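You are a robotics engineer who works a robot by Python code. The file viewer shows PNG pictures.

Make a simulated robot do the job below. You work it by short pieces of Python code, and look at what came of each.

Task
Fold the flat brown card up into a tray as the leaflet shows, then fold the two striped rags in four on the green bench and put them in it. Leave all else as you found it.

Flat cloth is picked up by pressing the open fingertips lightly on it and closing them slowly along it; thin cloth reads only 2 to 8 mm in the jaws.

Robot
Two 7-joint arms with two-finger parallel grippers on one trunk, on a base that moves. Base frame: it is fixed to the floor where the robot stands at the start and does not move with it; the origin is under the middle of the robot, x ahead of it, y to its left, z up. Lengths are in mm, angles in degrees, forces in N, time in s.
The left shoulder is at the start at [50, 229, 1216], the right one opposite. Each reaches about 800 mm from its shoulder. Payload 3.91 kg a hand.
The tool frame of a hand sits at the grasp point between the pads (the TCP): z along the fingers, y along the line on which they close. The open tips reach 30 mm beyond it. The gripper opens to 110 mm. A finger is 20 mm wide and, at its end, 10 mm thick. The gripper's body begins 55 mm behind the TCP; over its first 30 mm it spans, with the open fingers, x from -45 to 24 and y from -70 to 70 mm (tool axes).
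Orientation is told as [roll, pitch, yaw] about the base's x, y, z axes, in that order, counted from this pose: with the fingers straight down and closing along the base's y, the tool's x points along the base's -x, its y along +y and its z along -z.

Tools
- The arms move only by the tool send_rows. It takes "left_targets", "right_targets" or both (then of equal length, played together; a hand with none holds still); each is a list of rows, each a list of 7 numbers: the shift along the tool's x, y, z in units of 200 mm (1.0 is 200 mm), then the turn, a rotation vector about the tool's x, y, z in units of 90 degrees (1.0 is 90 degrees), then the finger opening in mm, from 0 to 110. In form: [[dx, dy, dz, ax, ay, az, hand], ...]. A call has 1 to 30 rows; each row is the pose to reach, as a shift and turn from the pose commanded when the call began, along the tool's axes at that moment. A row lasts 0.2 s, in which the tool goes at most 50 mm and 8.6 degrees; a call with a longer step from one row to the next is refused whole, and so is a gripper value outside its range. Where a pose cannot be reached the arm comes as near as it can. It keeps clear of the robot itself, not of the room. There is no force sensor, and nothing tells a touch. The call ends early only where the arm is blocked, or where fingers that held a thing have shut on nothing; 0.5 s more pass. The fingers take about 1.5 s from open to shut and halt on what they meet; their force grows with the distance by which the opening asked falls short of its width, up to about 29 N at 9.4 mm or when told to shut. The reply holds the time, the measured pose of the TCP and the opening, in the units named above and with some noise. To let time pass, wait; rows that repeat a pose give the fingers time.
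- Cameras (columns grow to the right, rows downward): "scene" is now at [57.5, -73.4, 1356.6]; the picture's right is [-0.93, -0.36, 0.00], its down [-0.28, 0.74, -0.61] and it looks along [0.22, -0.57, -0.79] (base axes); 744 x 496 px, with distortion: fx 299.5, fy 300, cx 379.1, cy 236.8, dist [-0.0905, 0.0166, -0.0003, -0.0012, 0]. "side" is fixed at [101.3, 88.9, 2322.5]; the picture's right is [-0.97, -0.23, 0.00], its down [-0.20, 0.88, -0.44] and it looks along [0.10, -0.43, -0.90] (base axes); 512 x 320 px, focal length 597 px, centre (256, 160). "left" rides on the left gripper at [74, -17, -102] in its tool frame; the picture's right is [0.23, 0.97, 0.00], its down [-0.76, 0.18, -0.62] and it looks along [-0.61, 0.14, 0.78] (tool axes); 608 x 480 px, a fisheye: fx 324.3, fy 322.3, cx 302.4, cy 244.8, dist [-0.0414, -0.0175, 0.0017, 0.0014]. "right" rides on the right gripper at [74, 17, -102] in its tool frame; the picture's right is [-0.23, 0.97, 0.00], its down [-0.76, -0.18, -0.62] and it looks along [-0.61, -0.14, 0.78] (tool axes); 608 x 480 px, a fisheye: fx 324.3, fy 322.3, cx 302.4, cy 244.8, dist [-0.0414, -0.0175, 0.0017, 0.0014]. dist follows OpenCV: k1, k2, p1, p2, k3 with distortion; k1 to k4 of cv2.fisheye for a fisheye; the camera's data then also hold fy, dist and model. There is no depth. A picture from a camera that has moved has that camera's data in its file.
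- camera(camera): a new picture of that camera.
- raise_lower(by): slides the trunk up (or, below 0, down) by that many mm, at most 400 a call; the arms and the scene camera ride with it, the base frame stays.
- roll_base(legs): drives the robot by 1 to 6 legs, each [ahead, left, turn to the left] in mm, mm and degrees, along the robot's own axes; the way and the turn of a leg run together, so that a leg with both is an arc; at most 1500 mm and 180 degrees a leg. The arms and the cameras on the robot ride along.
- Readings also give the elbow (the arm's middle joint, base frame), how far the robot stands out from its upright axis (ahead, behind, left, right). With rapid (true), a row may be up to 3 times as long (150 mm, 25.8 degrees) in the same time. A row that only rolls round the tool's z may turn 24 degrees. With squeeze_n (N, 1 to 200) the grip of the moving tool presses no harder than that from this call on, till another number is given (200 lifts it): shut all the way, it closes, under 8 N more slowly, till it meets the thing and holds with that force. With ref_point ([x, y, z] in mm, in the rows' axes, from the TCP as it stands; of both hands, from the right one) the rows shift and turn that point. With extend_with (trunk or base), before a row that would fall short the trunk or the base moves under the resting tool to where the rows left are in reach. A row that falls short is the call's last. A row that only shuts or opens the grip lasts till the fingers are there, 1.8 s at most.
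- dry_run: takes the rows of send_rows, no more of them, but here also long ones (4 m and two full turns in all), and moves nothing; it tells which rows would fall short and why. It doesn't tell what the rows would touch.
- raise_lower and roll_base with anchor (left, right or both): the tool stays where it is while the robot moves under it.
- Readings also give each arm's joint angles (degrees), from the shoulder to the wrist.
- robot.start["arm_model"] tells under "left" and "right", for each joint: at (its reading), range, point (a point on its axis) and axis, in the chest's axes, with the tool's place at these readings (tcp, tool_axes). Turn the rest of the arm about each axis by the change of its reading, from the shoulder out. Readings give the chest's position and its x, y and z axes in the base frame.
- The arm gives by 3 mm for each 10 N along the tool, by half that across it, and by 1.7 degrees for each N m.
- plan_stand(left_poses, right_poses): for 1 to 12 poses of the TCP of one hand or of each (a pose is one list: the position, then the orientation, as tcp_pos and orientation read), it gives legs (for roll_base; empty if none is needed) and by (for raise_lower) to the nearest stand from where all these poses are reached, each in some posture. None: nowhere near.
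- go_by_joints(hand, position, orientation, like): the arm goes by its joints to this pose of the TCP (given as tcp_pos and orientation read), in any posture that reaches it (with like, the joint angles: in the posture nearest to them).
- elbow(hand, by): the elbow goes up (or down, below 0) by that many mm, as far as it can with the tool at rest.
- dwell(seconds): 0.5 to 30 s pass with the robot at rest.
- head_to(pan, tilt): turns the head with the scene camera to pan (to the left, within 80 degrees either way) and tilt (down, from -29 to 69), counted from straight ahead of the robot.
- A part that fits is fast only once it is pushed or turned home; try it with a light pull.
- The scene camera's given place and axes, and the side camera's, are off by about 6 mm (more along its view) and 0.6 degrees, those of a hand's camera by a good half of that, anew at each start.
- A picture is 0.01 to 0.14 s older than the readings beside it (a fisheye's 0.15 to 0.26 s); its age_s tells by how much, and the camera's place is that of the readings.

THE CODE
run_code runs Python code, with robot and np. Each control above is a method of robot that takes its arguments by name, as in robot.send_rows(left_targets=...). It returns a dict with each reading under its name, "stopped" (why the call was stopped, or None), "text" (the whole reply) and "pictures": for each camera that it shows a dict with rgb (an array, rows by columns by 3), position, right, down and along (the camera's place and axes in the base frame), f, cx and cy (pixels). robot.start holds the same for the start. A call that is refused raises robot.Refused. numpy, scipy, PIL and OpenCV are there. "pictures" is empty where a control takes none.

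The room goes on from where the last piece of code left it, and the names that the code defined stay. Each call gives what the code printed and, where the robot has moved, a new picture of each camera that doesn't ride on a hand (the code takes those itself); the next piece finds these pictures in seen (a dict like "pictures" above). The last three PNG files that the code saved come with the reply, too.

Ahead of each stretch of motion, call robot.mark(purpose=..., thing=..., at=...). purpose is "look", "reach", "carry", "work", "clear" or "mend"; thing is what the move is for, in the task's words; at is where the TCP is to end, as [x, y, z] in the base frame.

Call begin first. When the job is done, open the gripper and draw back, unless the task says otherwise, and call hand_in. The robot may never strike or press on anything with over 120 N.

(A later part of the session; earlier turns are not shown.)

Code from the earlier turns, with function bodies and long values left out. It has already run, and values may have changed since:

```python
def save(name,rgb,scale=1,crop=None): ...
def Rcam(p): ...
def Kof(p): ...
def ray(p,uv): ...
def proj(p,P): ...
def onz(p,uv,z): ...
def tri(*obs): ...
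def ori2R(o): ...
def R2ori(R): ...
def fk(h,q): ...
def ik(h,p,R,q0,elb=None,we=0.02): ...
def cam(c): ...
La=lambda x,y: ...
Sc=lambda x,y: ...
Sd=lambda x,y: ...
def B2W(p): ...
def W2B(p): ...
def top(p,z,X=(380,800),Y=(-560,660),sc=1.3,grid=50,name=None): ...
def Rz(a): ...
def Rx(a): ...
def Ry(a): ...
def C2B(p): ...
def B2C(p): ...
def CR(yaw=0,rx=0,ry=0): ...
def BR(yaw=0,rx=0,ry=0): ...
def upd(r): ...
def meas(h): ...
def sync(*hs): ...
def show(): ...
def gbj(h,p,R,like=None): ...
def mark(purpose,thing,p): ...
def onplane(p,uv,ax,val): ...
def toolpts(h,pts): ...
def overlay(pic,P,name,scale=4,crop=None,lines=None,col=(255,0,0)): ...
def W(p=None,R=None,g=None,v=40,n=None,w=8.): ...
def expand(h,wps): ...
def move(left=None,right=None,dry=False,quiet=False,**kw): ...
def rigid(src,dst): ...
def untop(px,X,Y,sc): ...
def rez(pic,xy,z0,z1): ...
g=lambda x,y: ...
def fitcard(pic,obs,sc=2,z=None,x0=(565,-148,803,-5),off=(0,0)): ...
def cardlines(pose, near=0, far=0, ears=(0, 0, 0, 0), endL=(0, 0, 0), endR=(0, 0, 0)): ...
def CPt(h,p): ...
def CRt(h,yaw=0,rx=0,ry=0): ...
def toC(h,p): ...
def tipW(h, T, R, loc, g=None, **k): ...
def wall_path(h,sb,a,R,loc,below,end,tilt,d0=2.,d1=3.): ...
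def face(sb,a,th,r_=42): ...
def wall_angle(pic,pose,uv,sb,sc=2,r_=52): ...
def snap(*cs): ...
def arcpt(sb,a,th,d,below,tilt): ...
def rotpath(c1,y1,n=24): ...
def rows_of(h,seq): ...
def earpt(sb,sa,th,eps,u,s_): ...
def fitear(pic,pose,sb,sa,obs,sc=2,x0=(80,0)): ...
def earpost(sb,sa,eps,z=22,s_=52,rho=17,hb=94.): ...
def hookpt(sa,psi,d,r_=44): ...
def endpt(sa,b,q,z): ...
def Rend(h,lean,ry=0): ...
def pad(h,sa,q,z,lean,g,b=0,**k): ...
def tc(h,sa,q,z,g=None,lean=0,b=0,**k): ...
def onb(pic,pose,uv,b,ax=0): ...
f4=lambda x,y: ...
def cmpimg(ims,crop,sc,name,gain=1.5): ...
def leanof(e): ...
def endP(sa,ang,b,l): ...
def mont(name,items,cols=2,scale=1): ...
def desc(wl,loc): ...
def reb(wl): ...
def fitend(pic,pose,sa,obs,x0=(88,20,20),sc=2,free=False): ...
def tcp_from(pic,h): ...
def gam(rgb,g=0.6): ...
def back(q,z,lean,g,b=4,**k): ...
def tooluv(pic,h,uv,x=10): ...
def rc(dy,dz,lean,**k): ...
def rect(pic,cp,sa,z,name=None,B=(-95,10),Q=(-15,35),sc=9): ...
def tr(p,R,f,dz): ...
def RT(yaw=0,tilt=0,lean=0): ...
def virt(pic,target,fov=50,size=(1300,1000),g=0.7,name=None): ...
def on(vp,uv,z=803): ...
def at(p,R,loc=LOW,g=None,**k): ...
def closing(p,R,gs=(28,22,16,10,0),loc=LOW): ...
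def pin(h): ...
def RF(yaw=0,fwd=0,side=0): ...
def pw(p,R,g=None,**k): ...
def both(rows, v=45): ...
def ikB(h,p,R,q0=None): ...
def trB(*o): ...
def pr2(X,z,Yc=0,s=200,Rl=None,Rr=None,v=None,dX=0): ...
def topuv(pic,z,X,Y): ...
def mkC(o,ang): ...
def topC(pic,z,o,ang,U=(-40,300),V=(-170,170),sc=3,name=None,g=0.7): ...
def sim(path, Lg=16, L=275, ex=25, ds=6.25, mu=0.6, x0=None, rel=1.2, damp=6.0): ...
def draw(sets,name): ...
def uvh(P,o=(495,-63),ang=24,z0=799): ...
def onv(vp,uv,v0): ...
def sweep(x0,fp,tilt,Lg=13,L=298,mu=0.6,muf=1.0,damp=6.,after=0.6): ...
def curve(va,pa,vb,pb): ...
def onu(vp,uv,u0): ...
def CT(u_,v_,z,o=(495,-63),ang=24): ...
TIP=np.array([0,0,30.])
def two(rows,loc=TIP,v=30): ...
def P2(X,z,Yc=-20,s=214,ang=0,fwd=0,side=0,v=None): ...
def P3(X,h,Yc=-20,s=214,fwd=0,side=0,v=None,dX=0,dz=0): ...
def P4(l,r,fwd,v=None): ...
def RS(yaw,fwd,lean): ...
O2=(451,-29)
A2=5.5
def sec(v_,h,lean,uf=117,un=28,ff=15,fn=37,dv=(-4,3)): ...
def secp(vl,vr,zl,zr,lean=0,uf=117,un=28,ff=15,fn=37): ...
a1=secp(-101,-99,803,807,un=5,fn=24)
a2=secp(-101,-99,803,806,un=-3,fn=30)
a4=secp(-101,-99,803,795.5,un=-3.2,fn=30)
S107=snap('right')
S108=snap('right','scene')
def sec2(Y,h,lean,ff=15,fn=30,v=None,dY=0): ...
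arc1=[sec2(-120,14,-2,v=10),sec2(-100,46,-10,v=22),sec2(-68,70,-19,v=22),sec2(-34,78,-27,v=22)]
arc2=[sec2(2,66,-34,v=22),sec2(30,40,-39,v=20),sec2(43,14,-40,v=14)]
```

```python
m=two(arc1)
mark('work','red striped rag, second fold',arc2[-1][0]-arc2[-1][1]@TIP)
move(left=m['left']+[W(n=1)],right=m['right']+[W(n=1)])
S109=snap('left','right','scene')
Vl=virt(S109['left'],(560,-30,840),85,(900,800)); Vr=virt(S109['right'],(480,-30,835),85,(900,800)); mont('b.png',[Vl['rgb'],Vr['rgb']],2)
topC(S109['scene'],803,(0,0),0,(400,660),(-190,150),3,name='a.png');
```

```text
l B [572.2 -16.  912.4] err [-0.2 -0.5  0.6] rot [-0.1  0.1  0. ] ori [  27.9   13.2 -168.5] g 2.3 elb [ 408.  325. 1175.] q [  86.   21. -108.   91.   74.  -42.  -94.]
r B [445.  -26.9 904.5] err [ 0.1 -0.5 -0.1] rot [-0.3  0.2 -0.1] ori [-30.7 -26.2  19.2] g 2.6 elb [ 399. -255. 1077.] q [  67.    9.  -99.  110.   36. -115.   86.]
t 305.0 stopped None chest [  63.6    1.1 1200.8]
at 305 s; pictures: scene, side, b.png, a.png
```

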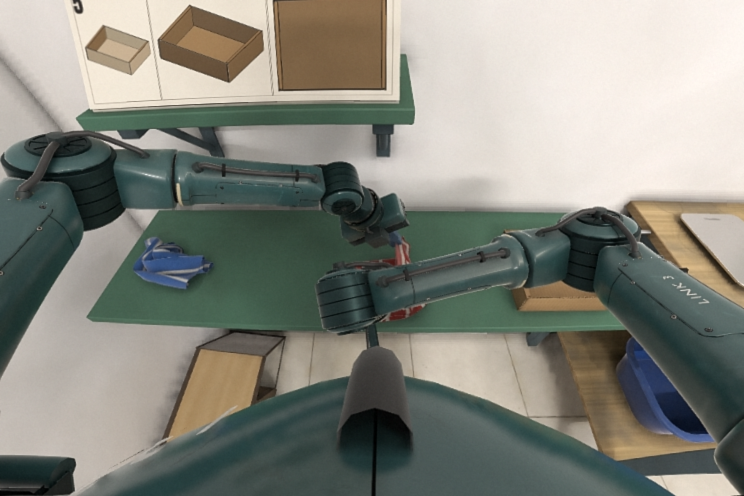

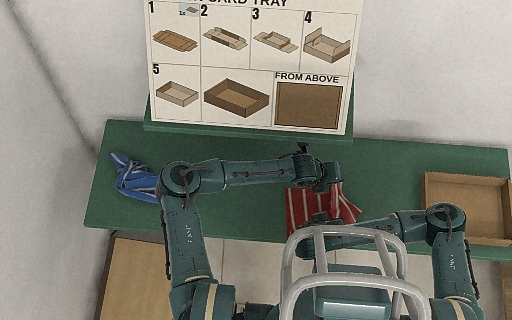

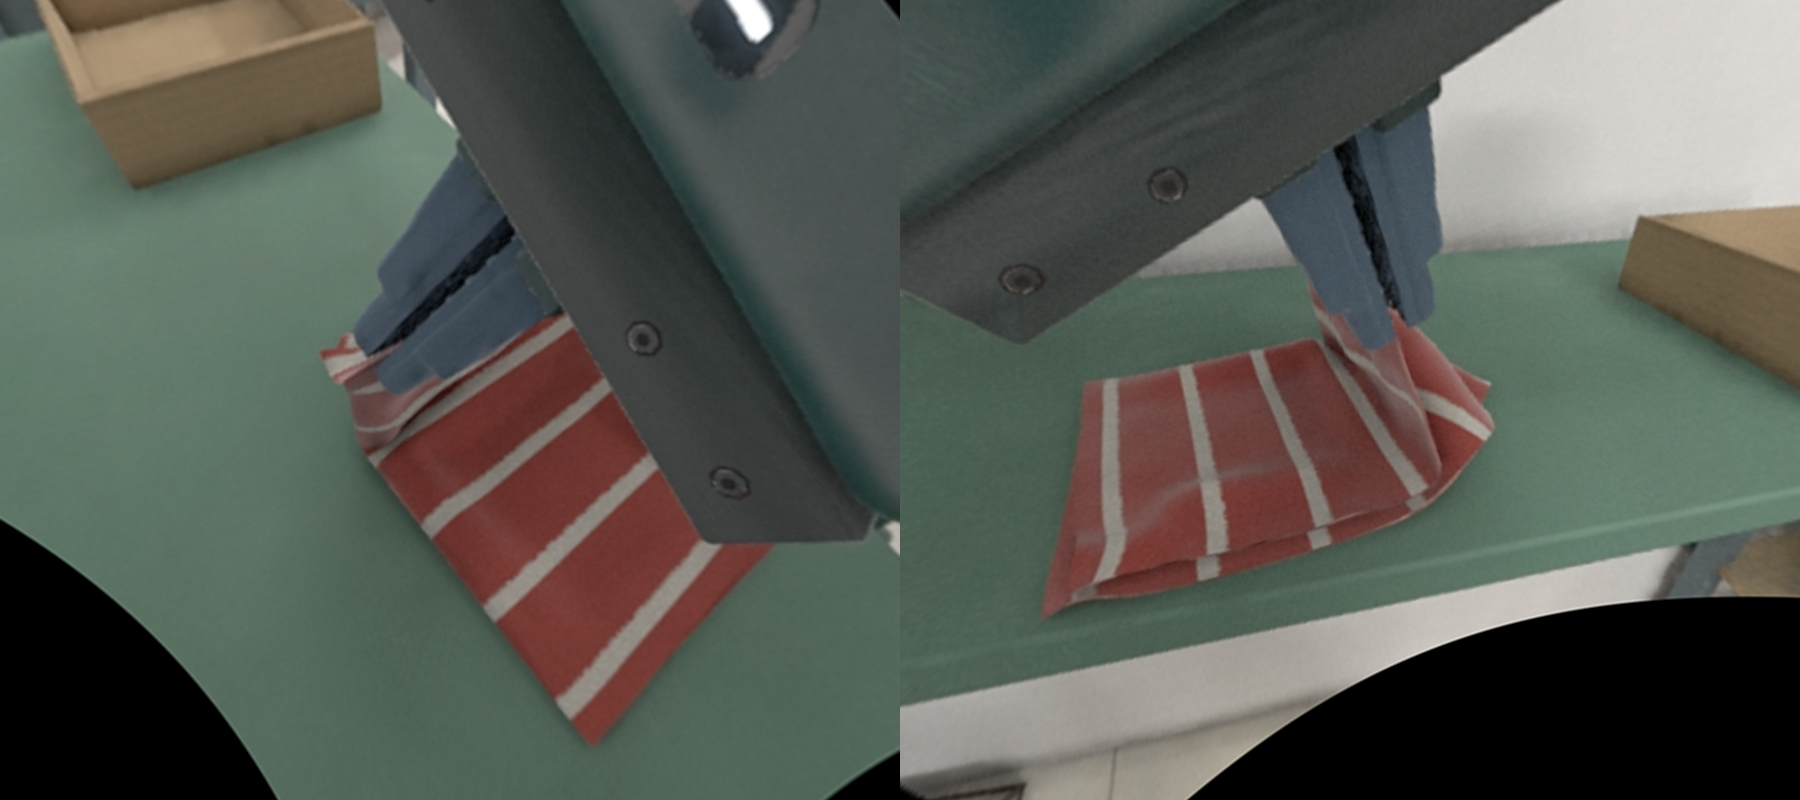

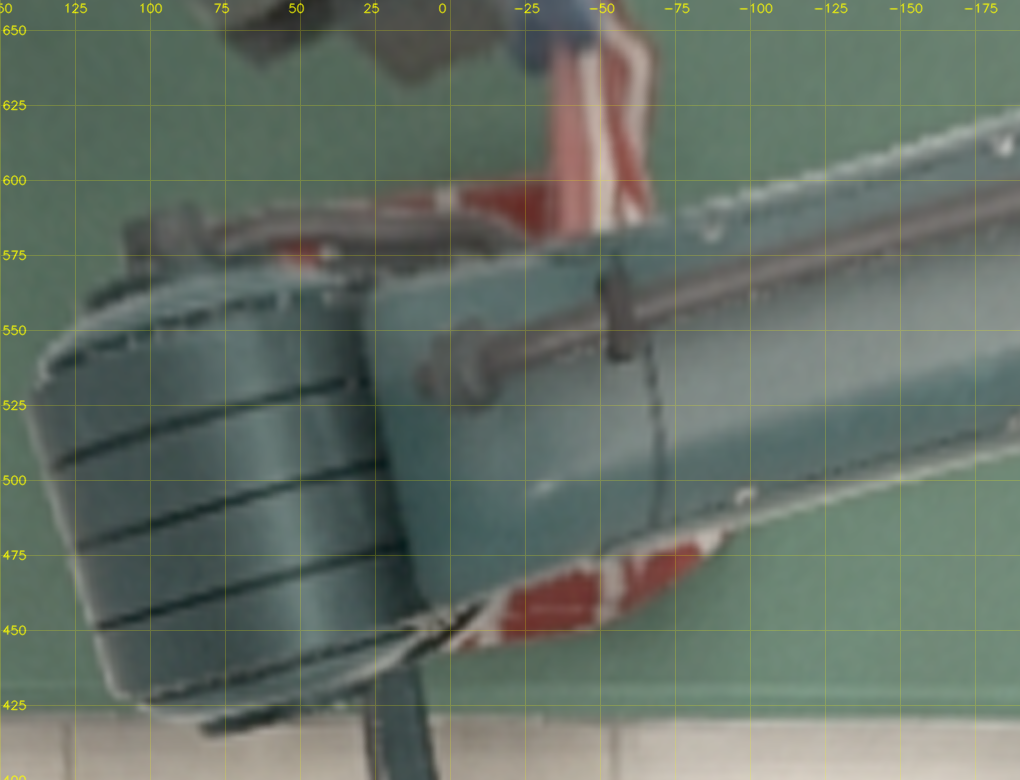

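```python
S109.update(snap('side'))
V4=virt(S109['right'],(500,-70,825),45,(1100,900),name='b.png')
topC(S109['side'],803,(0,0),0,(420,680),(-160,120),4,name='a.png');
V3=virt(S109['left'],(570,-50,850),45,(1100,900),name='c.png')
```

```text
at 305 s; pictures: b.png, a.png, c.png
```

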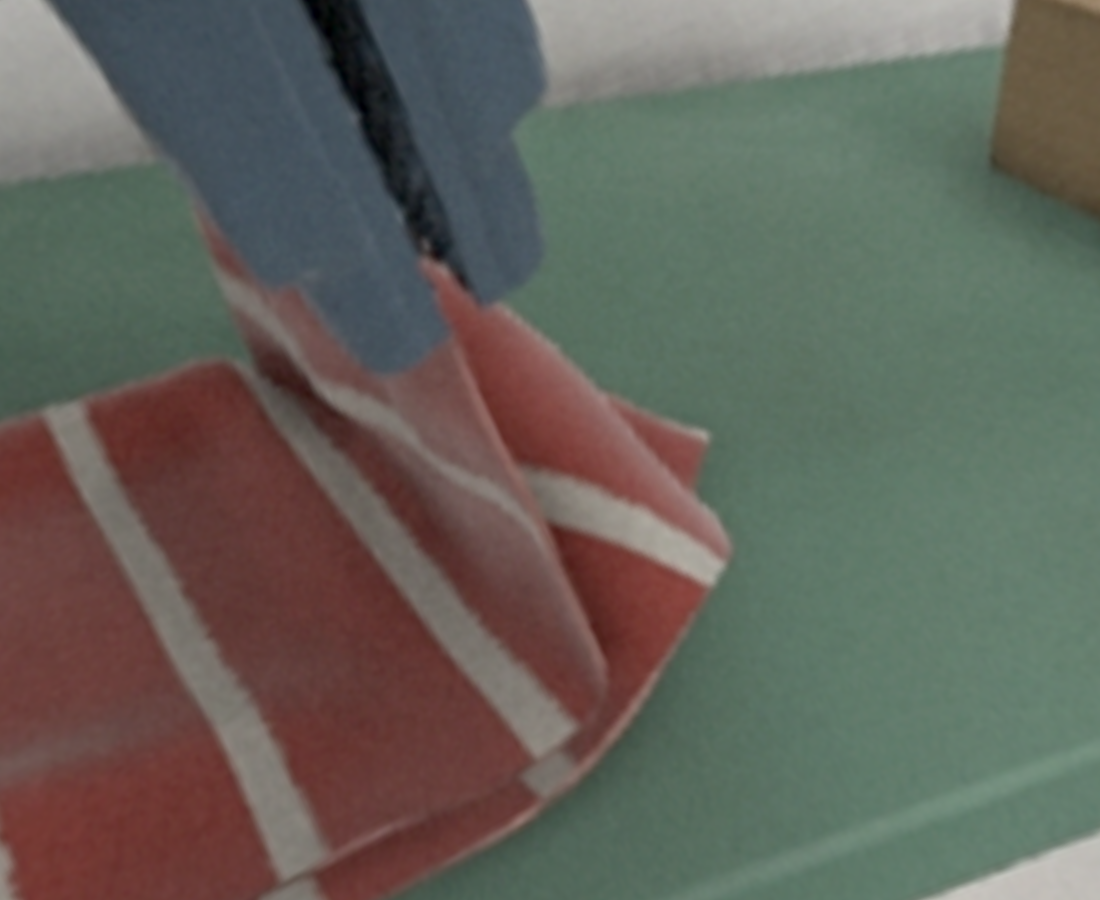

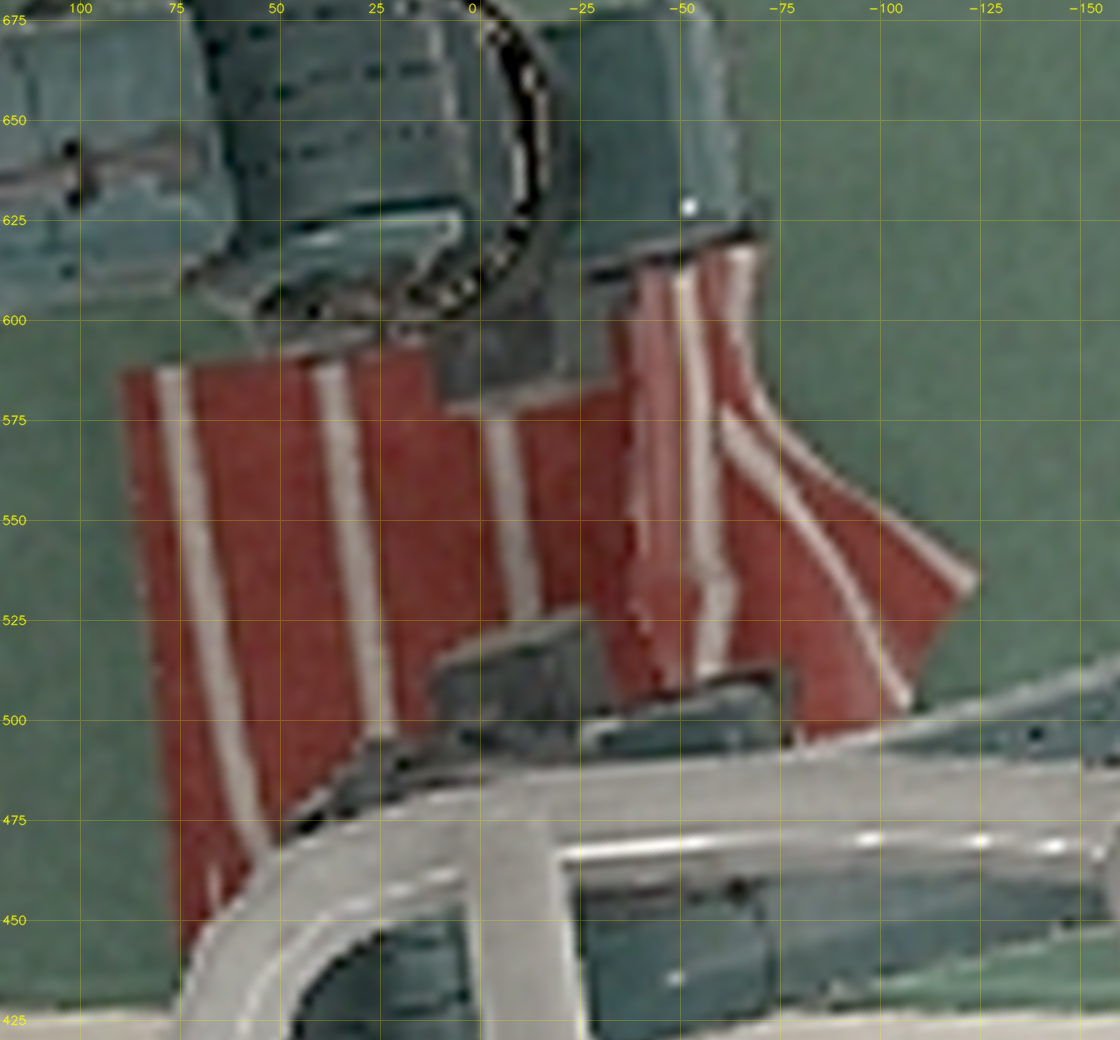

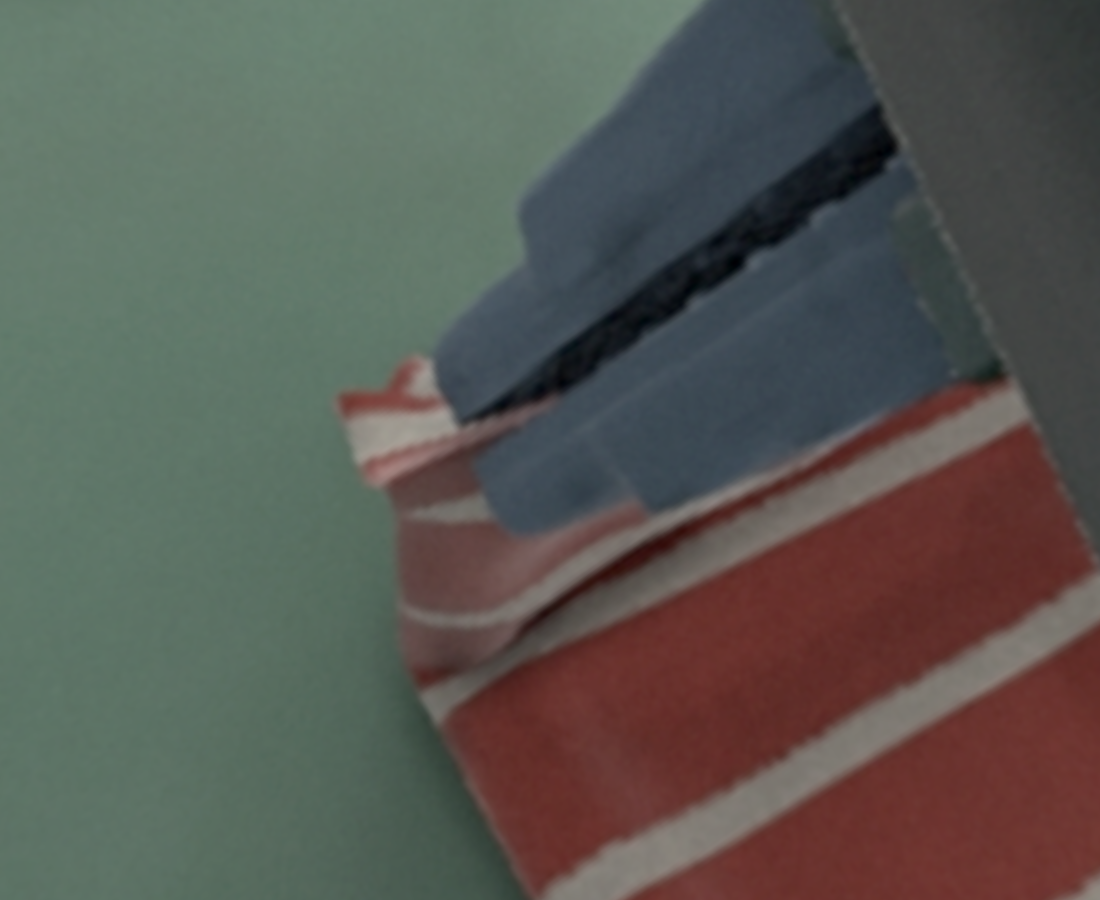

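```python
print('near-left',on(Vr,(145,617),798),'far-left',on(Vl,(593,745),807),'fold far',on(Vl,(372,460),808),'fold near',on(Vr,(1415-900,505),800))
arc2=[sec2(2,66,-32,v=22),sec2(30,42,-36,v=20),sec2(46,14,-38,v=14)]
arc2=[(a[0],a[1],a[2],Rz(4.5)@RS(0,30,l))+a[4:] for a,l in zip(arc2,(-29,-30,-30))]
m=two(arc2); move(**m,dry=True)
move(left=m['left']+[W(n=1)],right=m['right']+[W(n=1)])
S110=snap('left','right','scene','side')
Vl=virt(S110['left'],(560,20,820),85,(900,800)); Vr=virt(S110['right'],(480,20,815),85,(900,800)); mont('b.png',[Vl['rgb'],Vr['rgb']],2)
mont('a.png',[topC(S110[c],803,(0,0),0,(400,660),(-140,140),3) for c in('scene','side')],2)
```

```text
near-left [435.3  77.9 798. ] far-left [578.5  94.5 807. ] fold far [595.9 -37.5 808. ] fold near [454.  -50.2 800. ]
7 rows; every row is in reach
l B [567.7  69.  844.8] err [ 0.4 -0.1 -0. ] rot [-0.1  0.2  0.1] ori [  39.    11.6 -166. ] g 2.6 elb [ 364.  399. 1132.] q [  76.   36. -110.   92.   79.  -22. -111.]
r B [440.3  53.4 839.7] err [ 0.1 -1.3 -0.3] rot [-0.   0.1 -0.1] ori [-33.7 -25.6  20.5] g 2.6 elb [ 393. -147. 1089.] q [  70.  -11. -114.   86.   45. -104.   94.]
t 307.0 stopped None chest [  63.7    0.8 1201.1]
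at 307 s; pictures: scene, side, b.png, a.png
```

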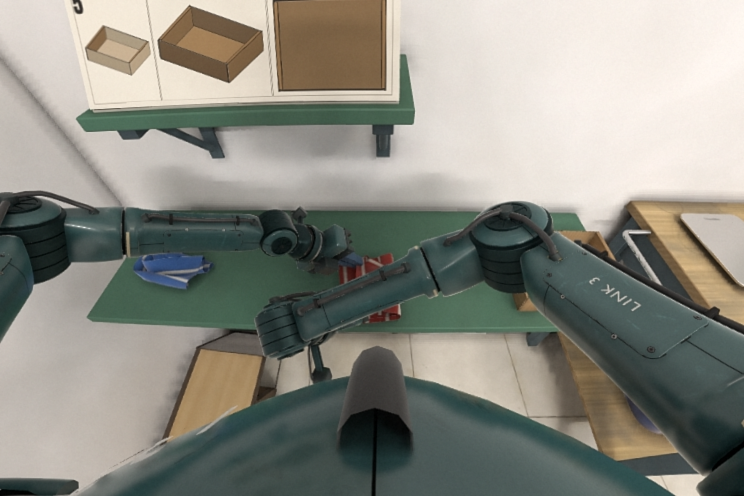

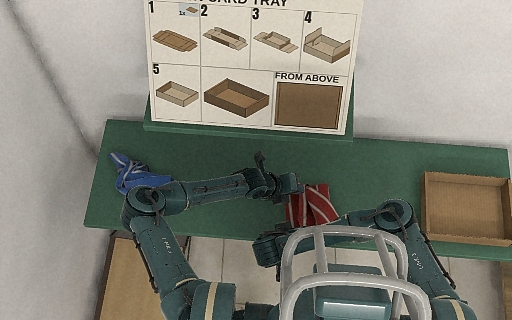

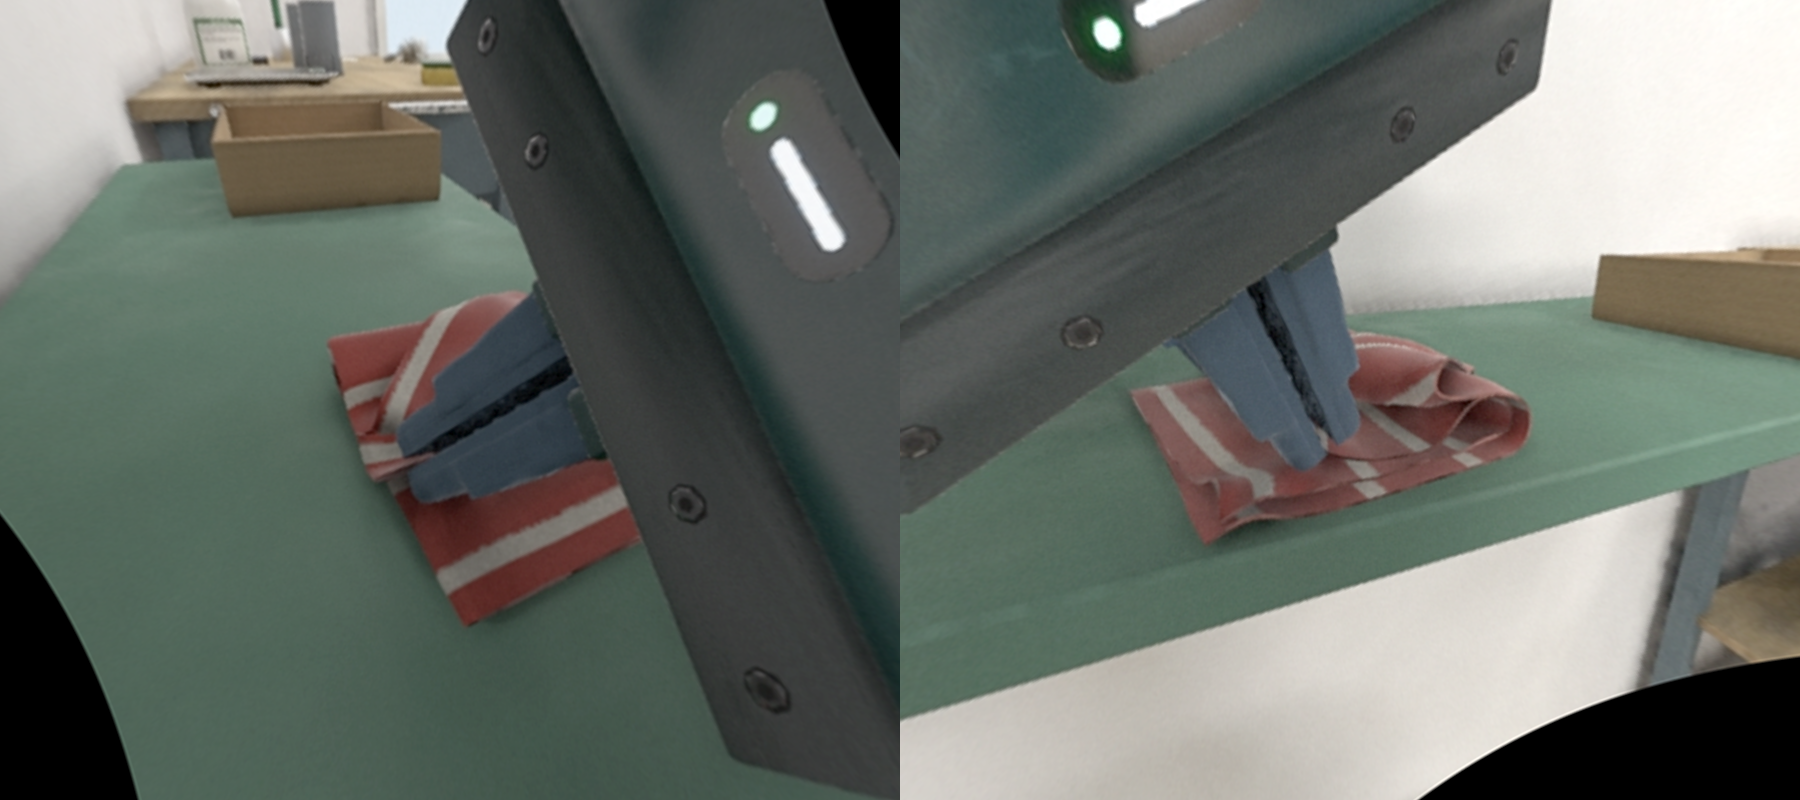

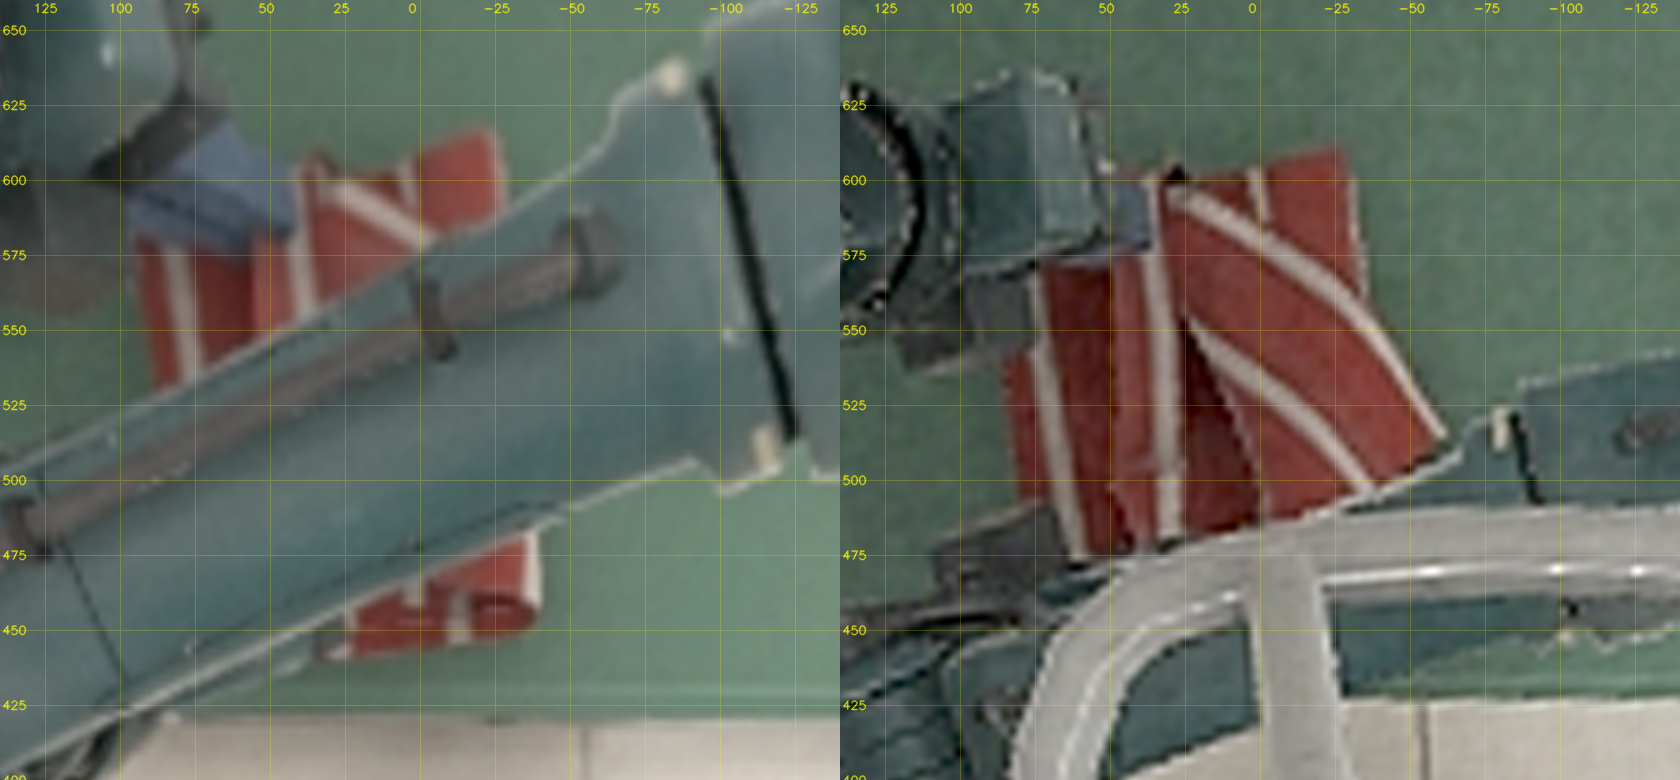

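```python
def RN(lean,fn=30): return Rz(4.5)@RS(0,fn,lean)
mark('clear','red striped rag, inner corner',np.array([440,55,860.]))
move(right=[at([456,46,818],RN(-28),TIP,16,n=1),at([456,48,822],RN(-20),TIP,32,n=2),at([458,44,836],RN(-8),TIP,40,n=2),W(n=2)])
S111=snap('left','right','side')
Vl=virt(S111['left'],(560,20,820),70,(900,800)); Vr=virt(S111['right'],(480,15,815),70,(1300,800)); save('b.png',Vr['rgb'])
topC(S111['side'],803,(0,0),0,(400,660),(-140,140),3,name='a.png');
```

```text
l B [567.8  69.1 844.9] err [ 0.4 -0.   0.1] rot [-0.1  0.2  0.1] ori [  39.    11.6 -166. ] g 2.6 elb [ 364.  399. 1132.] q [  76.   36. -110.   92.   79.  -22. -111.]
r B [443.1  46.2 861.8] err [ 0.4 -0.3  0.1] rot [-0.1  0.2 -0. ] ori [ -9.3 -29.5   9.1] g 39.8 elb [ 408. -224. 1098.] q [  72.    3. -107.  103.   40.  -91.  102.]
t 308.6 stopped None chest [  63.7    1.  1200.8]
at 309 s; pictures: scene, side, b.png, a.png
```

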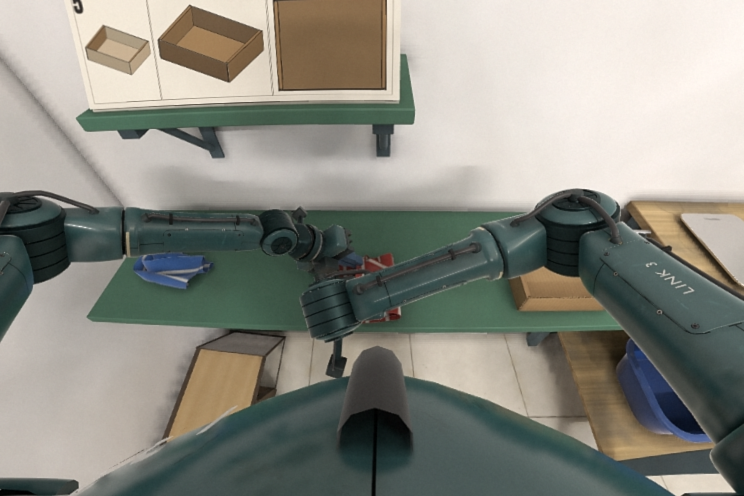

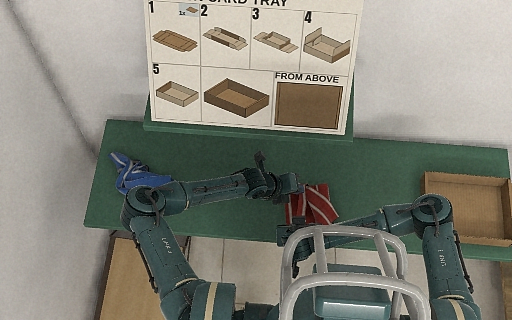

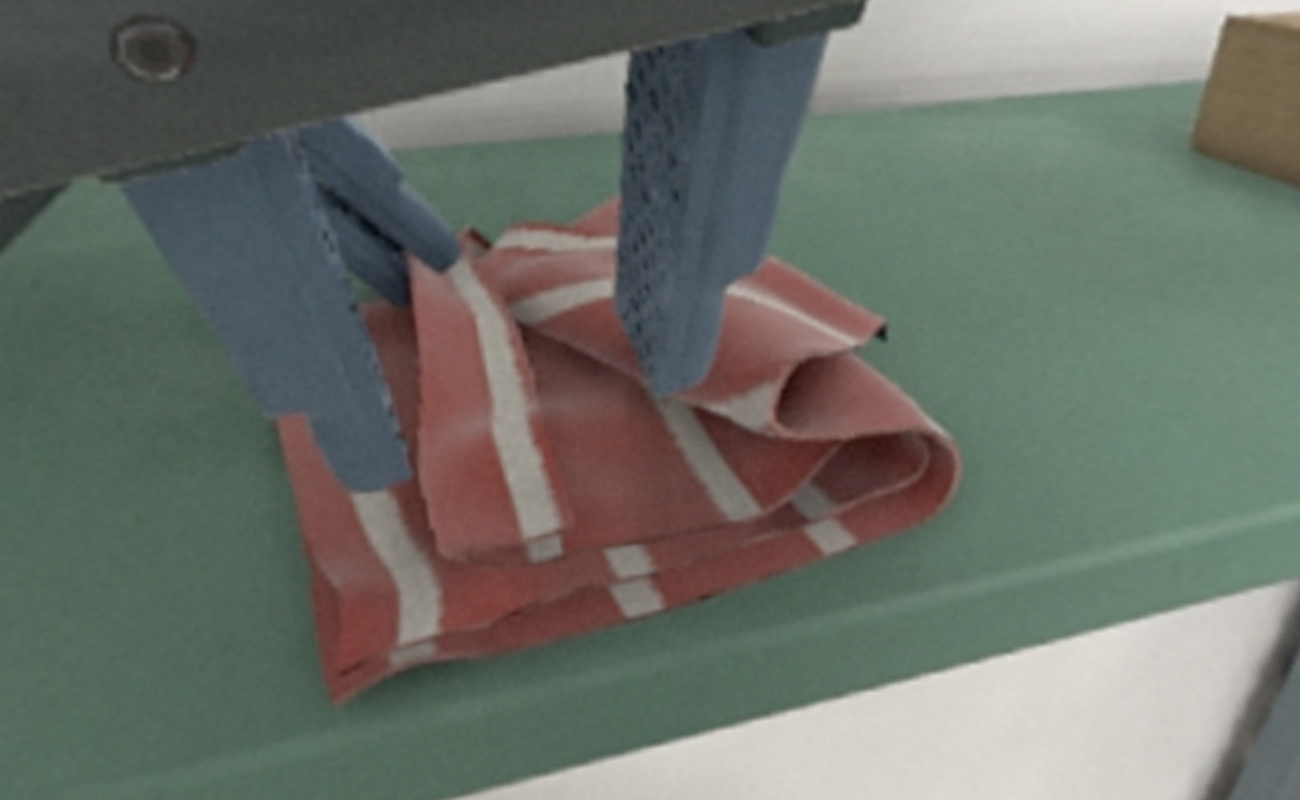

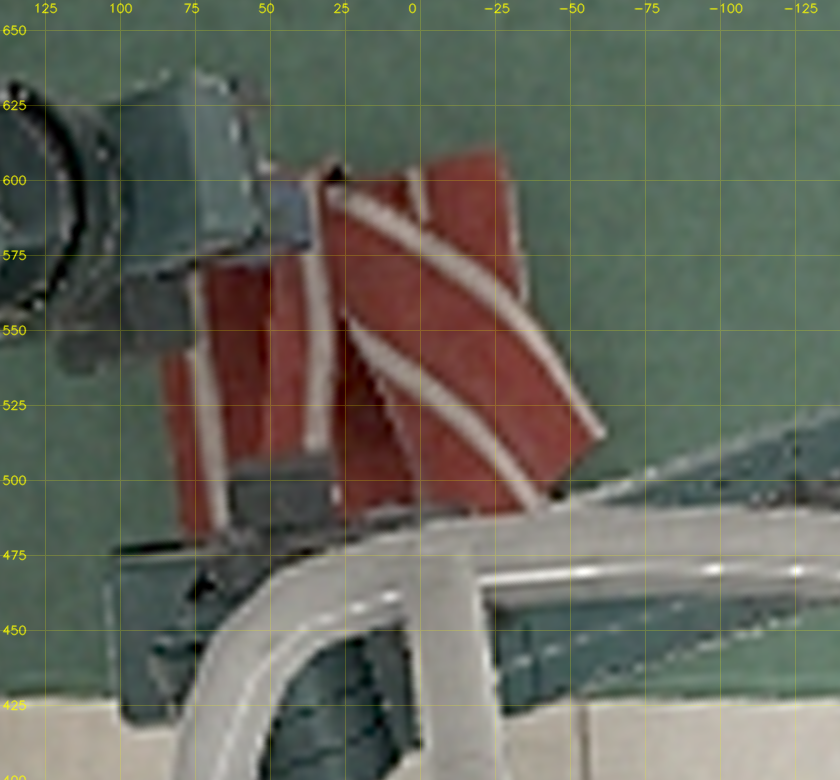

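```python
Vr0=virt(S110['right'],(480,0,815),60,(1300,800)); save('a.png',Vr0['rgb'])
for z in(800,804,808): print(z,[on(Vr,uv,z)[:2].tolist() for uv in((570,528),(440,555),(537,400),(420,400),(335,703),(345,672))])
print('outer corner',[on(Vr,(886,322),z).tolist() for z in(815,820,825,830)])
Vs=S111['side']; print(trB((Vr,(886,322)),(Vs,topuv(Vs,803,515,-62))) if True else '')
```

```text
800 [[463.5, 35.8], [462.8, 60.0], [512.0, 32.6], [520.0, 58.5], [433.1, 78.6], [438.9, 77.0]]
804 [[458.5, 36.7], [457.8, 60.0], [505.3, 33.6], [512.9, 58.6], [429.2, 78.0], [434.8, 76.5]]
808 [[453.5, 37.7], [452.8, 60.1], [498.5, 34.7], [505.9, 58.7], [425.3, 77.4], [430.8, 75.9]]
outer corner [[498.1, -48.1, 815.0], [489.0, -42.3, 820.0], [479.9, -36.4, 825.0], [470.9, -30.6, 830.0]]
(array([515. , -60.7, 805. ]), [1.4, 1.4])
at 309 s; pictures: a.png
```

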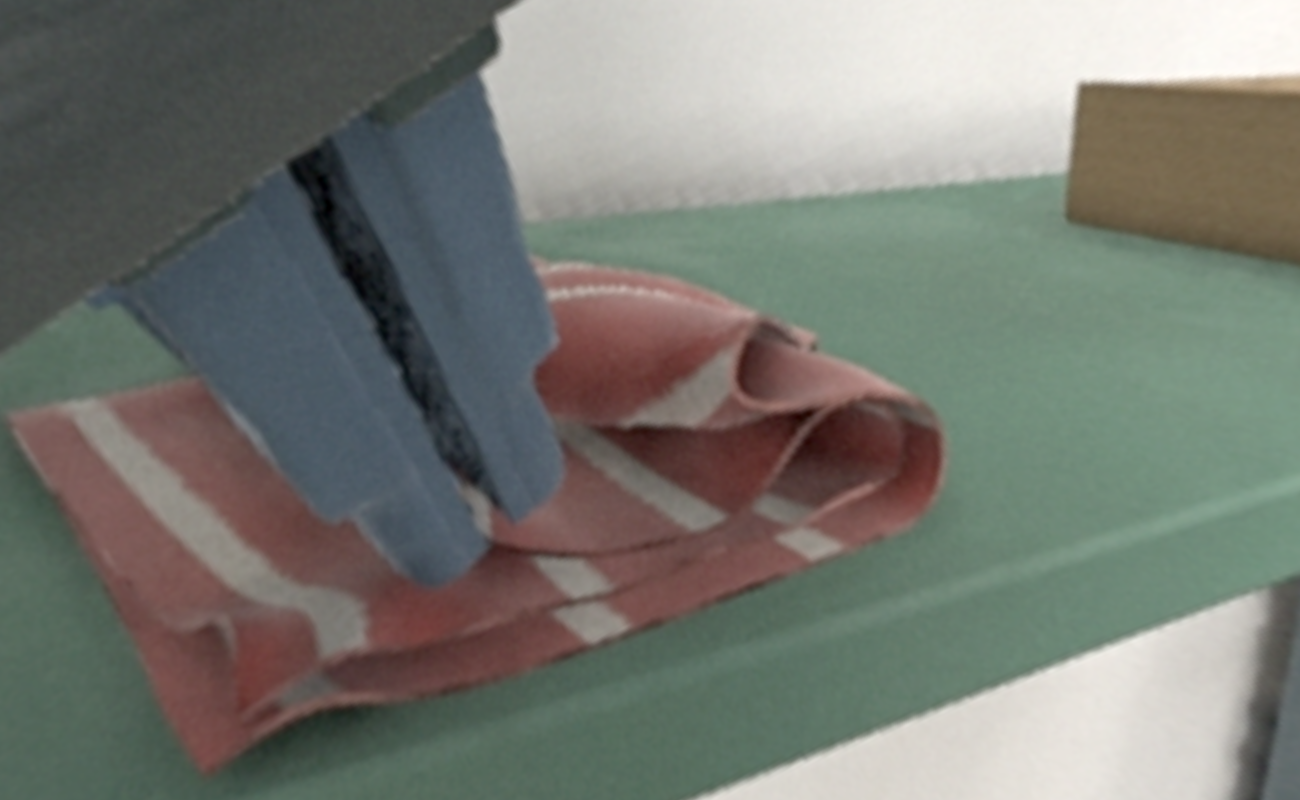

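```python
Rp=RN(0,27); FL=np.array([10,-40,30.])
mark('work','red striped rag, smoothing the edge',np.array([468,28,802.])-Rp@FL)
move(right=[at([467,27,816],Rp,FL,80,n=3),at([467,27,804],Rp,FL,80,n=1),at([467,27,800.5],Rp,FL,80,n=1),W(n=1)])
S112=snap('right')
Vr=virt(S112['right'],(470,40,805),50,(1300,800),name='b.png')
```

```text
l B [567.6  69.1 845. ] err [ 0.2 -0.1  0.2] rot [-0.1  0.2  0.1] ori [  39.    11.6 -166. ] g 2.6 elb [ 364.  399. 1132.] q [  76.   36. -110.   92.   79.  -22. -111.]
r B [459.2  65.5 833. ] err [ 0.1 -1.   1.2] rot [-0.2 -0.1  0. ] ori [ -0.2 -27.1   4.6] g 79.8 elb [ 400. -230. 1078.] q [  68.    4. -106.   97.   38.  -80.  100.]
t 310.2 stopped None chest [  63.3    0.9 1200.8]
at 310 s; pictures: scene, side, b.png
```

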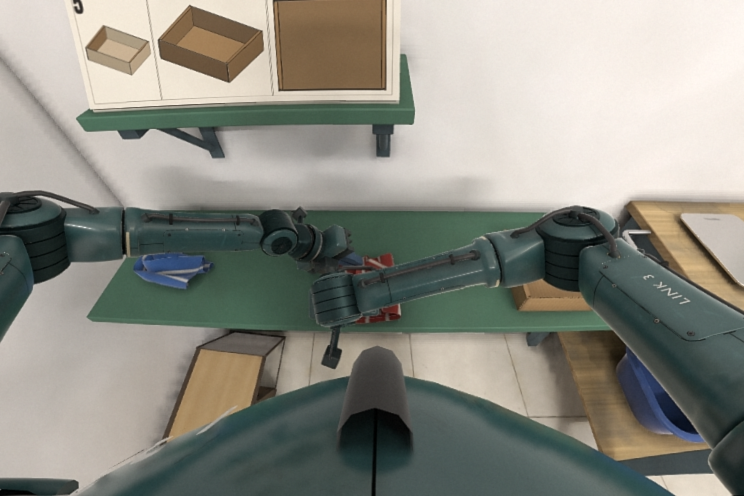

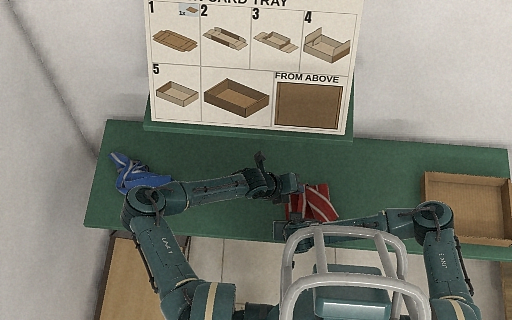

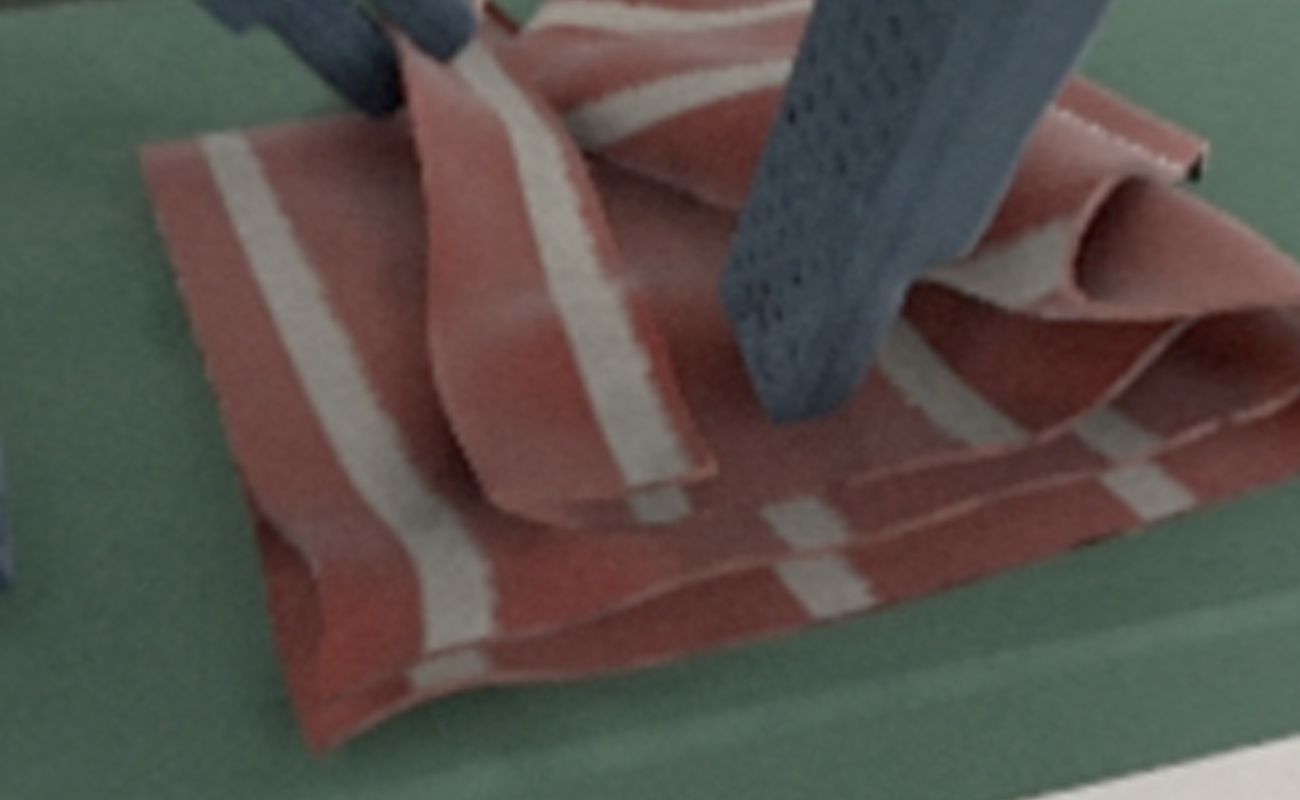

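```python
move(right=[at([467,27.5,802.7],Rp,FL,n=1),at([466,55,802.8],Rp,FL,n=4),at([464,80,804.5],Rp,FL,n=3),W(n=1)])
S113=snap('right','left')
Vr=virt(S113['right'],(480,55,808),55,(1300,800),name='b.png')
Vl=virt(S113['left'],(560,45,812),60,(1100,800),name='c.png')
```

```text
l B [567.7  69.  845. ] err [ 0.3 -0.1  0.2] rot [-0.1  0.2  0.1] ori [  39.    11.6 -166. ] g 2.3 elb [ 364.  398. 1132.] q [  76.   36. -110.   92.   79.  -22. -111.]
r B [456.6 119.  835. ] err [ 0.5 -0.5 -0.8] rot [-0.2  0.1  0. ] ori [ -0.2 -26.9   4.6] g 79.8 elb [ 394. -179. 1075.] q [  67.   -5. -104.   87.   40.  -81.   99.]
t 312.1 stopped None chest [  63.8    0.8 1201.3]
at 312 s; pictures: scene, side, b.png, c.png
```

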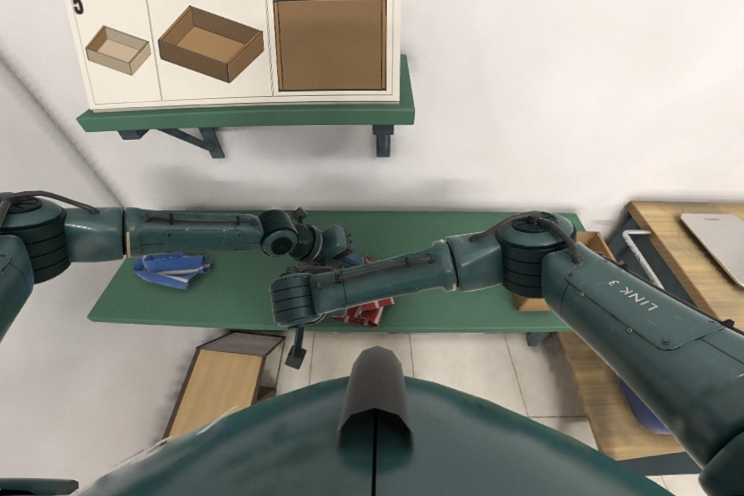

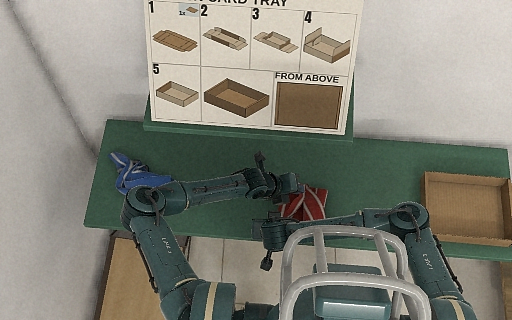

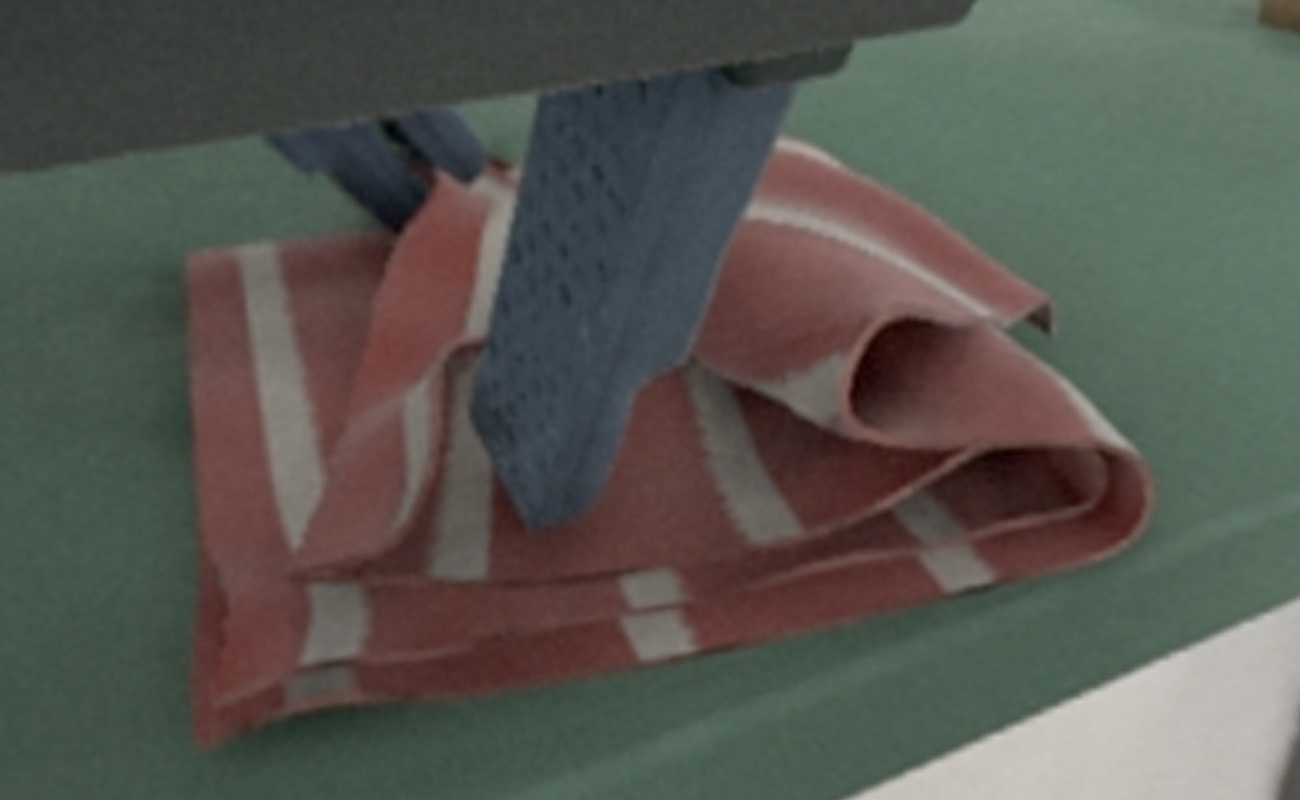

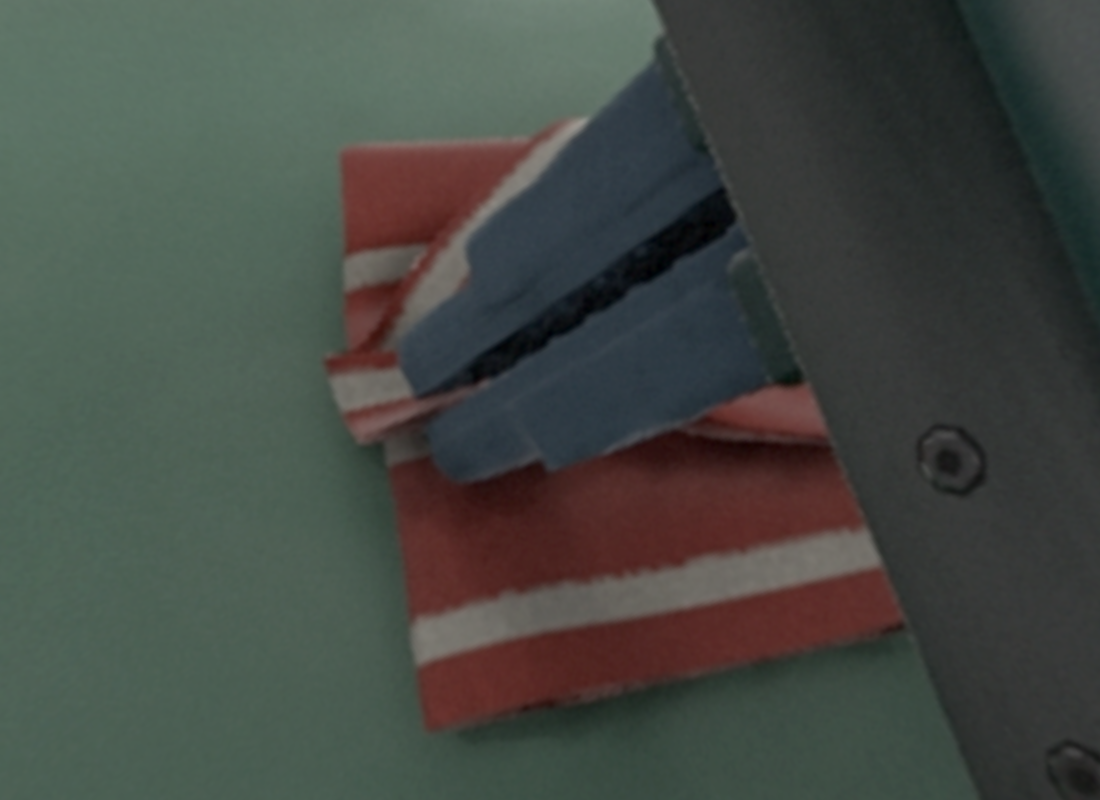

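```python
S113.update(snap('scene','side'))
for z in(800,806,812): print(z,[on(Vr,uv,z)[:2].tolist() for uv in((205,745),(188,258),(300,572),(385,545),(445,350),(435,580),(1150,520),(1050,310))])
mont('a.png',[topC(S113['side'],803,(0,0),0,(400,640),(-80,160),3.5),topC(S113['right'],802,(0,0),0,(400,640),(-80,160),3.5)],2)
```

```text
800 [[449.2, 122.9], [587.2, 99.8], [474.2, 106.8], [474.8, 95.8], [524.7, 69.7], [464.8, 92.8], [433.1, 6.1], [489.2, -30.6]]
806 [[442.3, 123.2], [571.2, 101.7], [465.6, 108.2], [466.2, 98.0], [512.8, 73.6], [456.8, 95.1], [427.2, 14.1], [479.7, -20.2]]
812 [[435.4, 123.5], [555.2, 103.5], [457.0, 109.6], [457.6, 100.1], [500.9, 77.4], [448.9, 97.4], [421.4, 22.1], [470.1, -9.7]]
at 312 s; pictures: a.png
```

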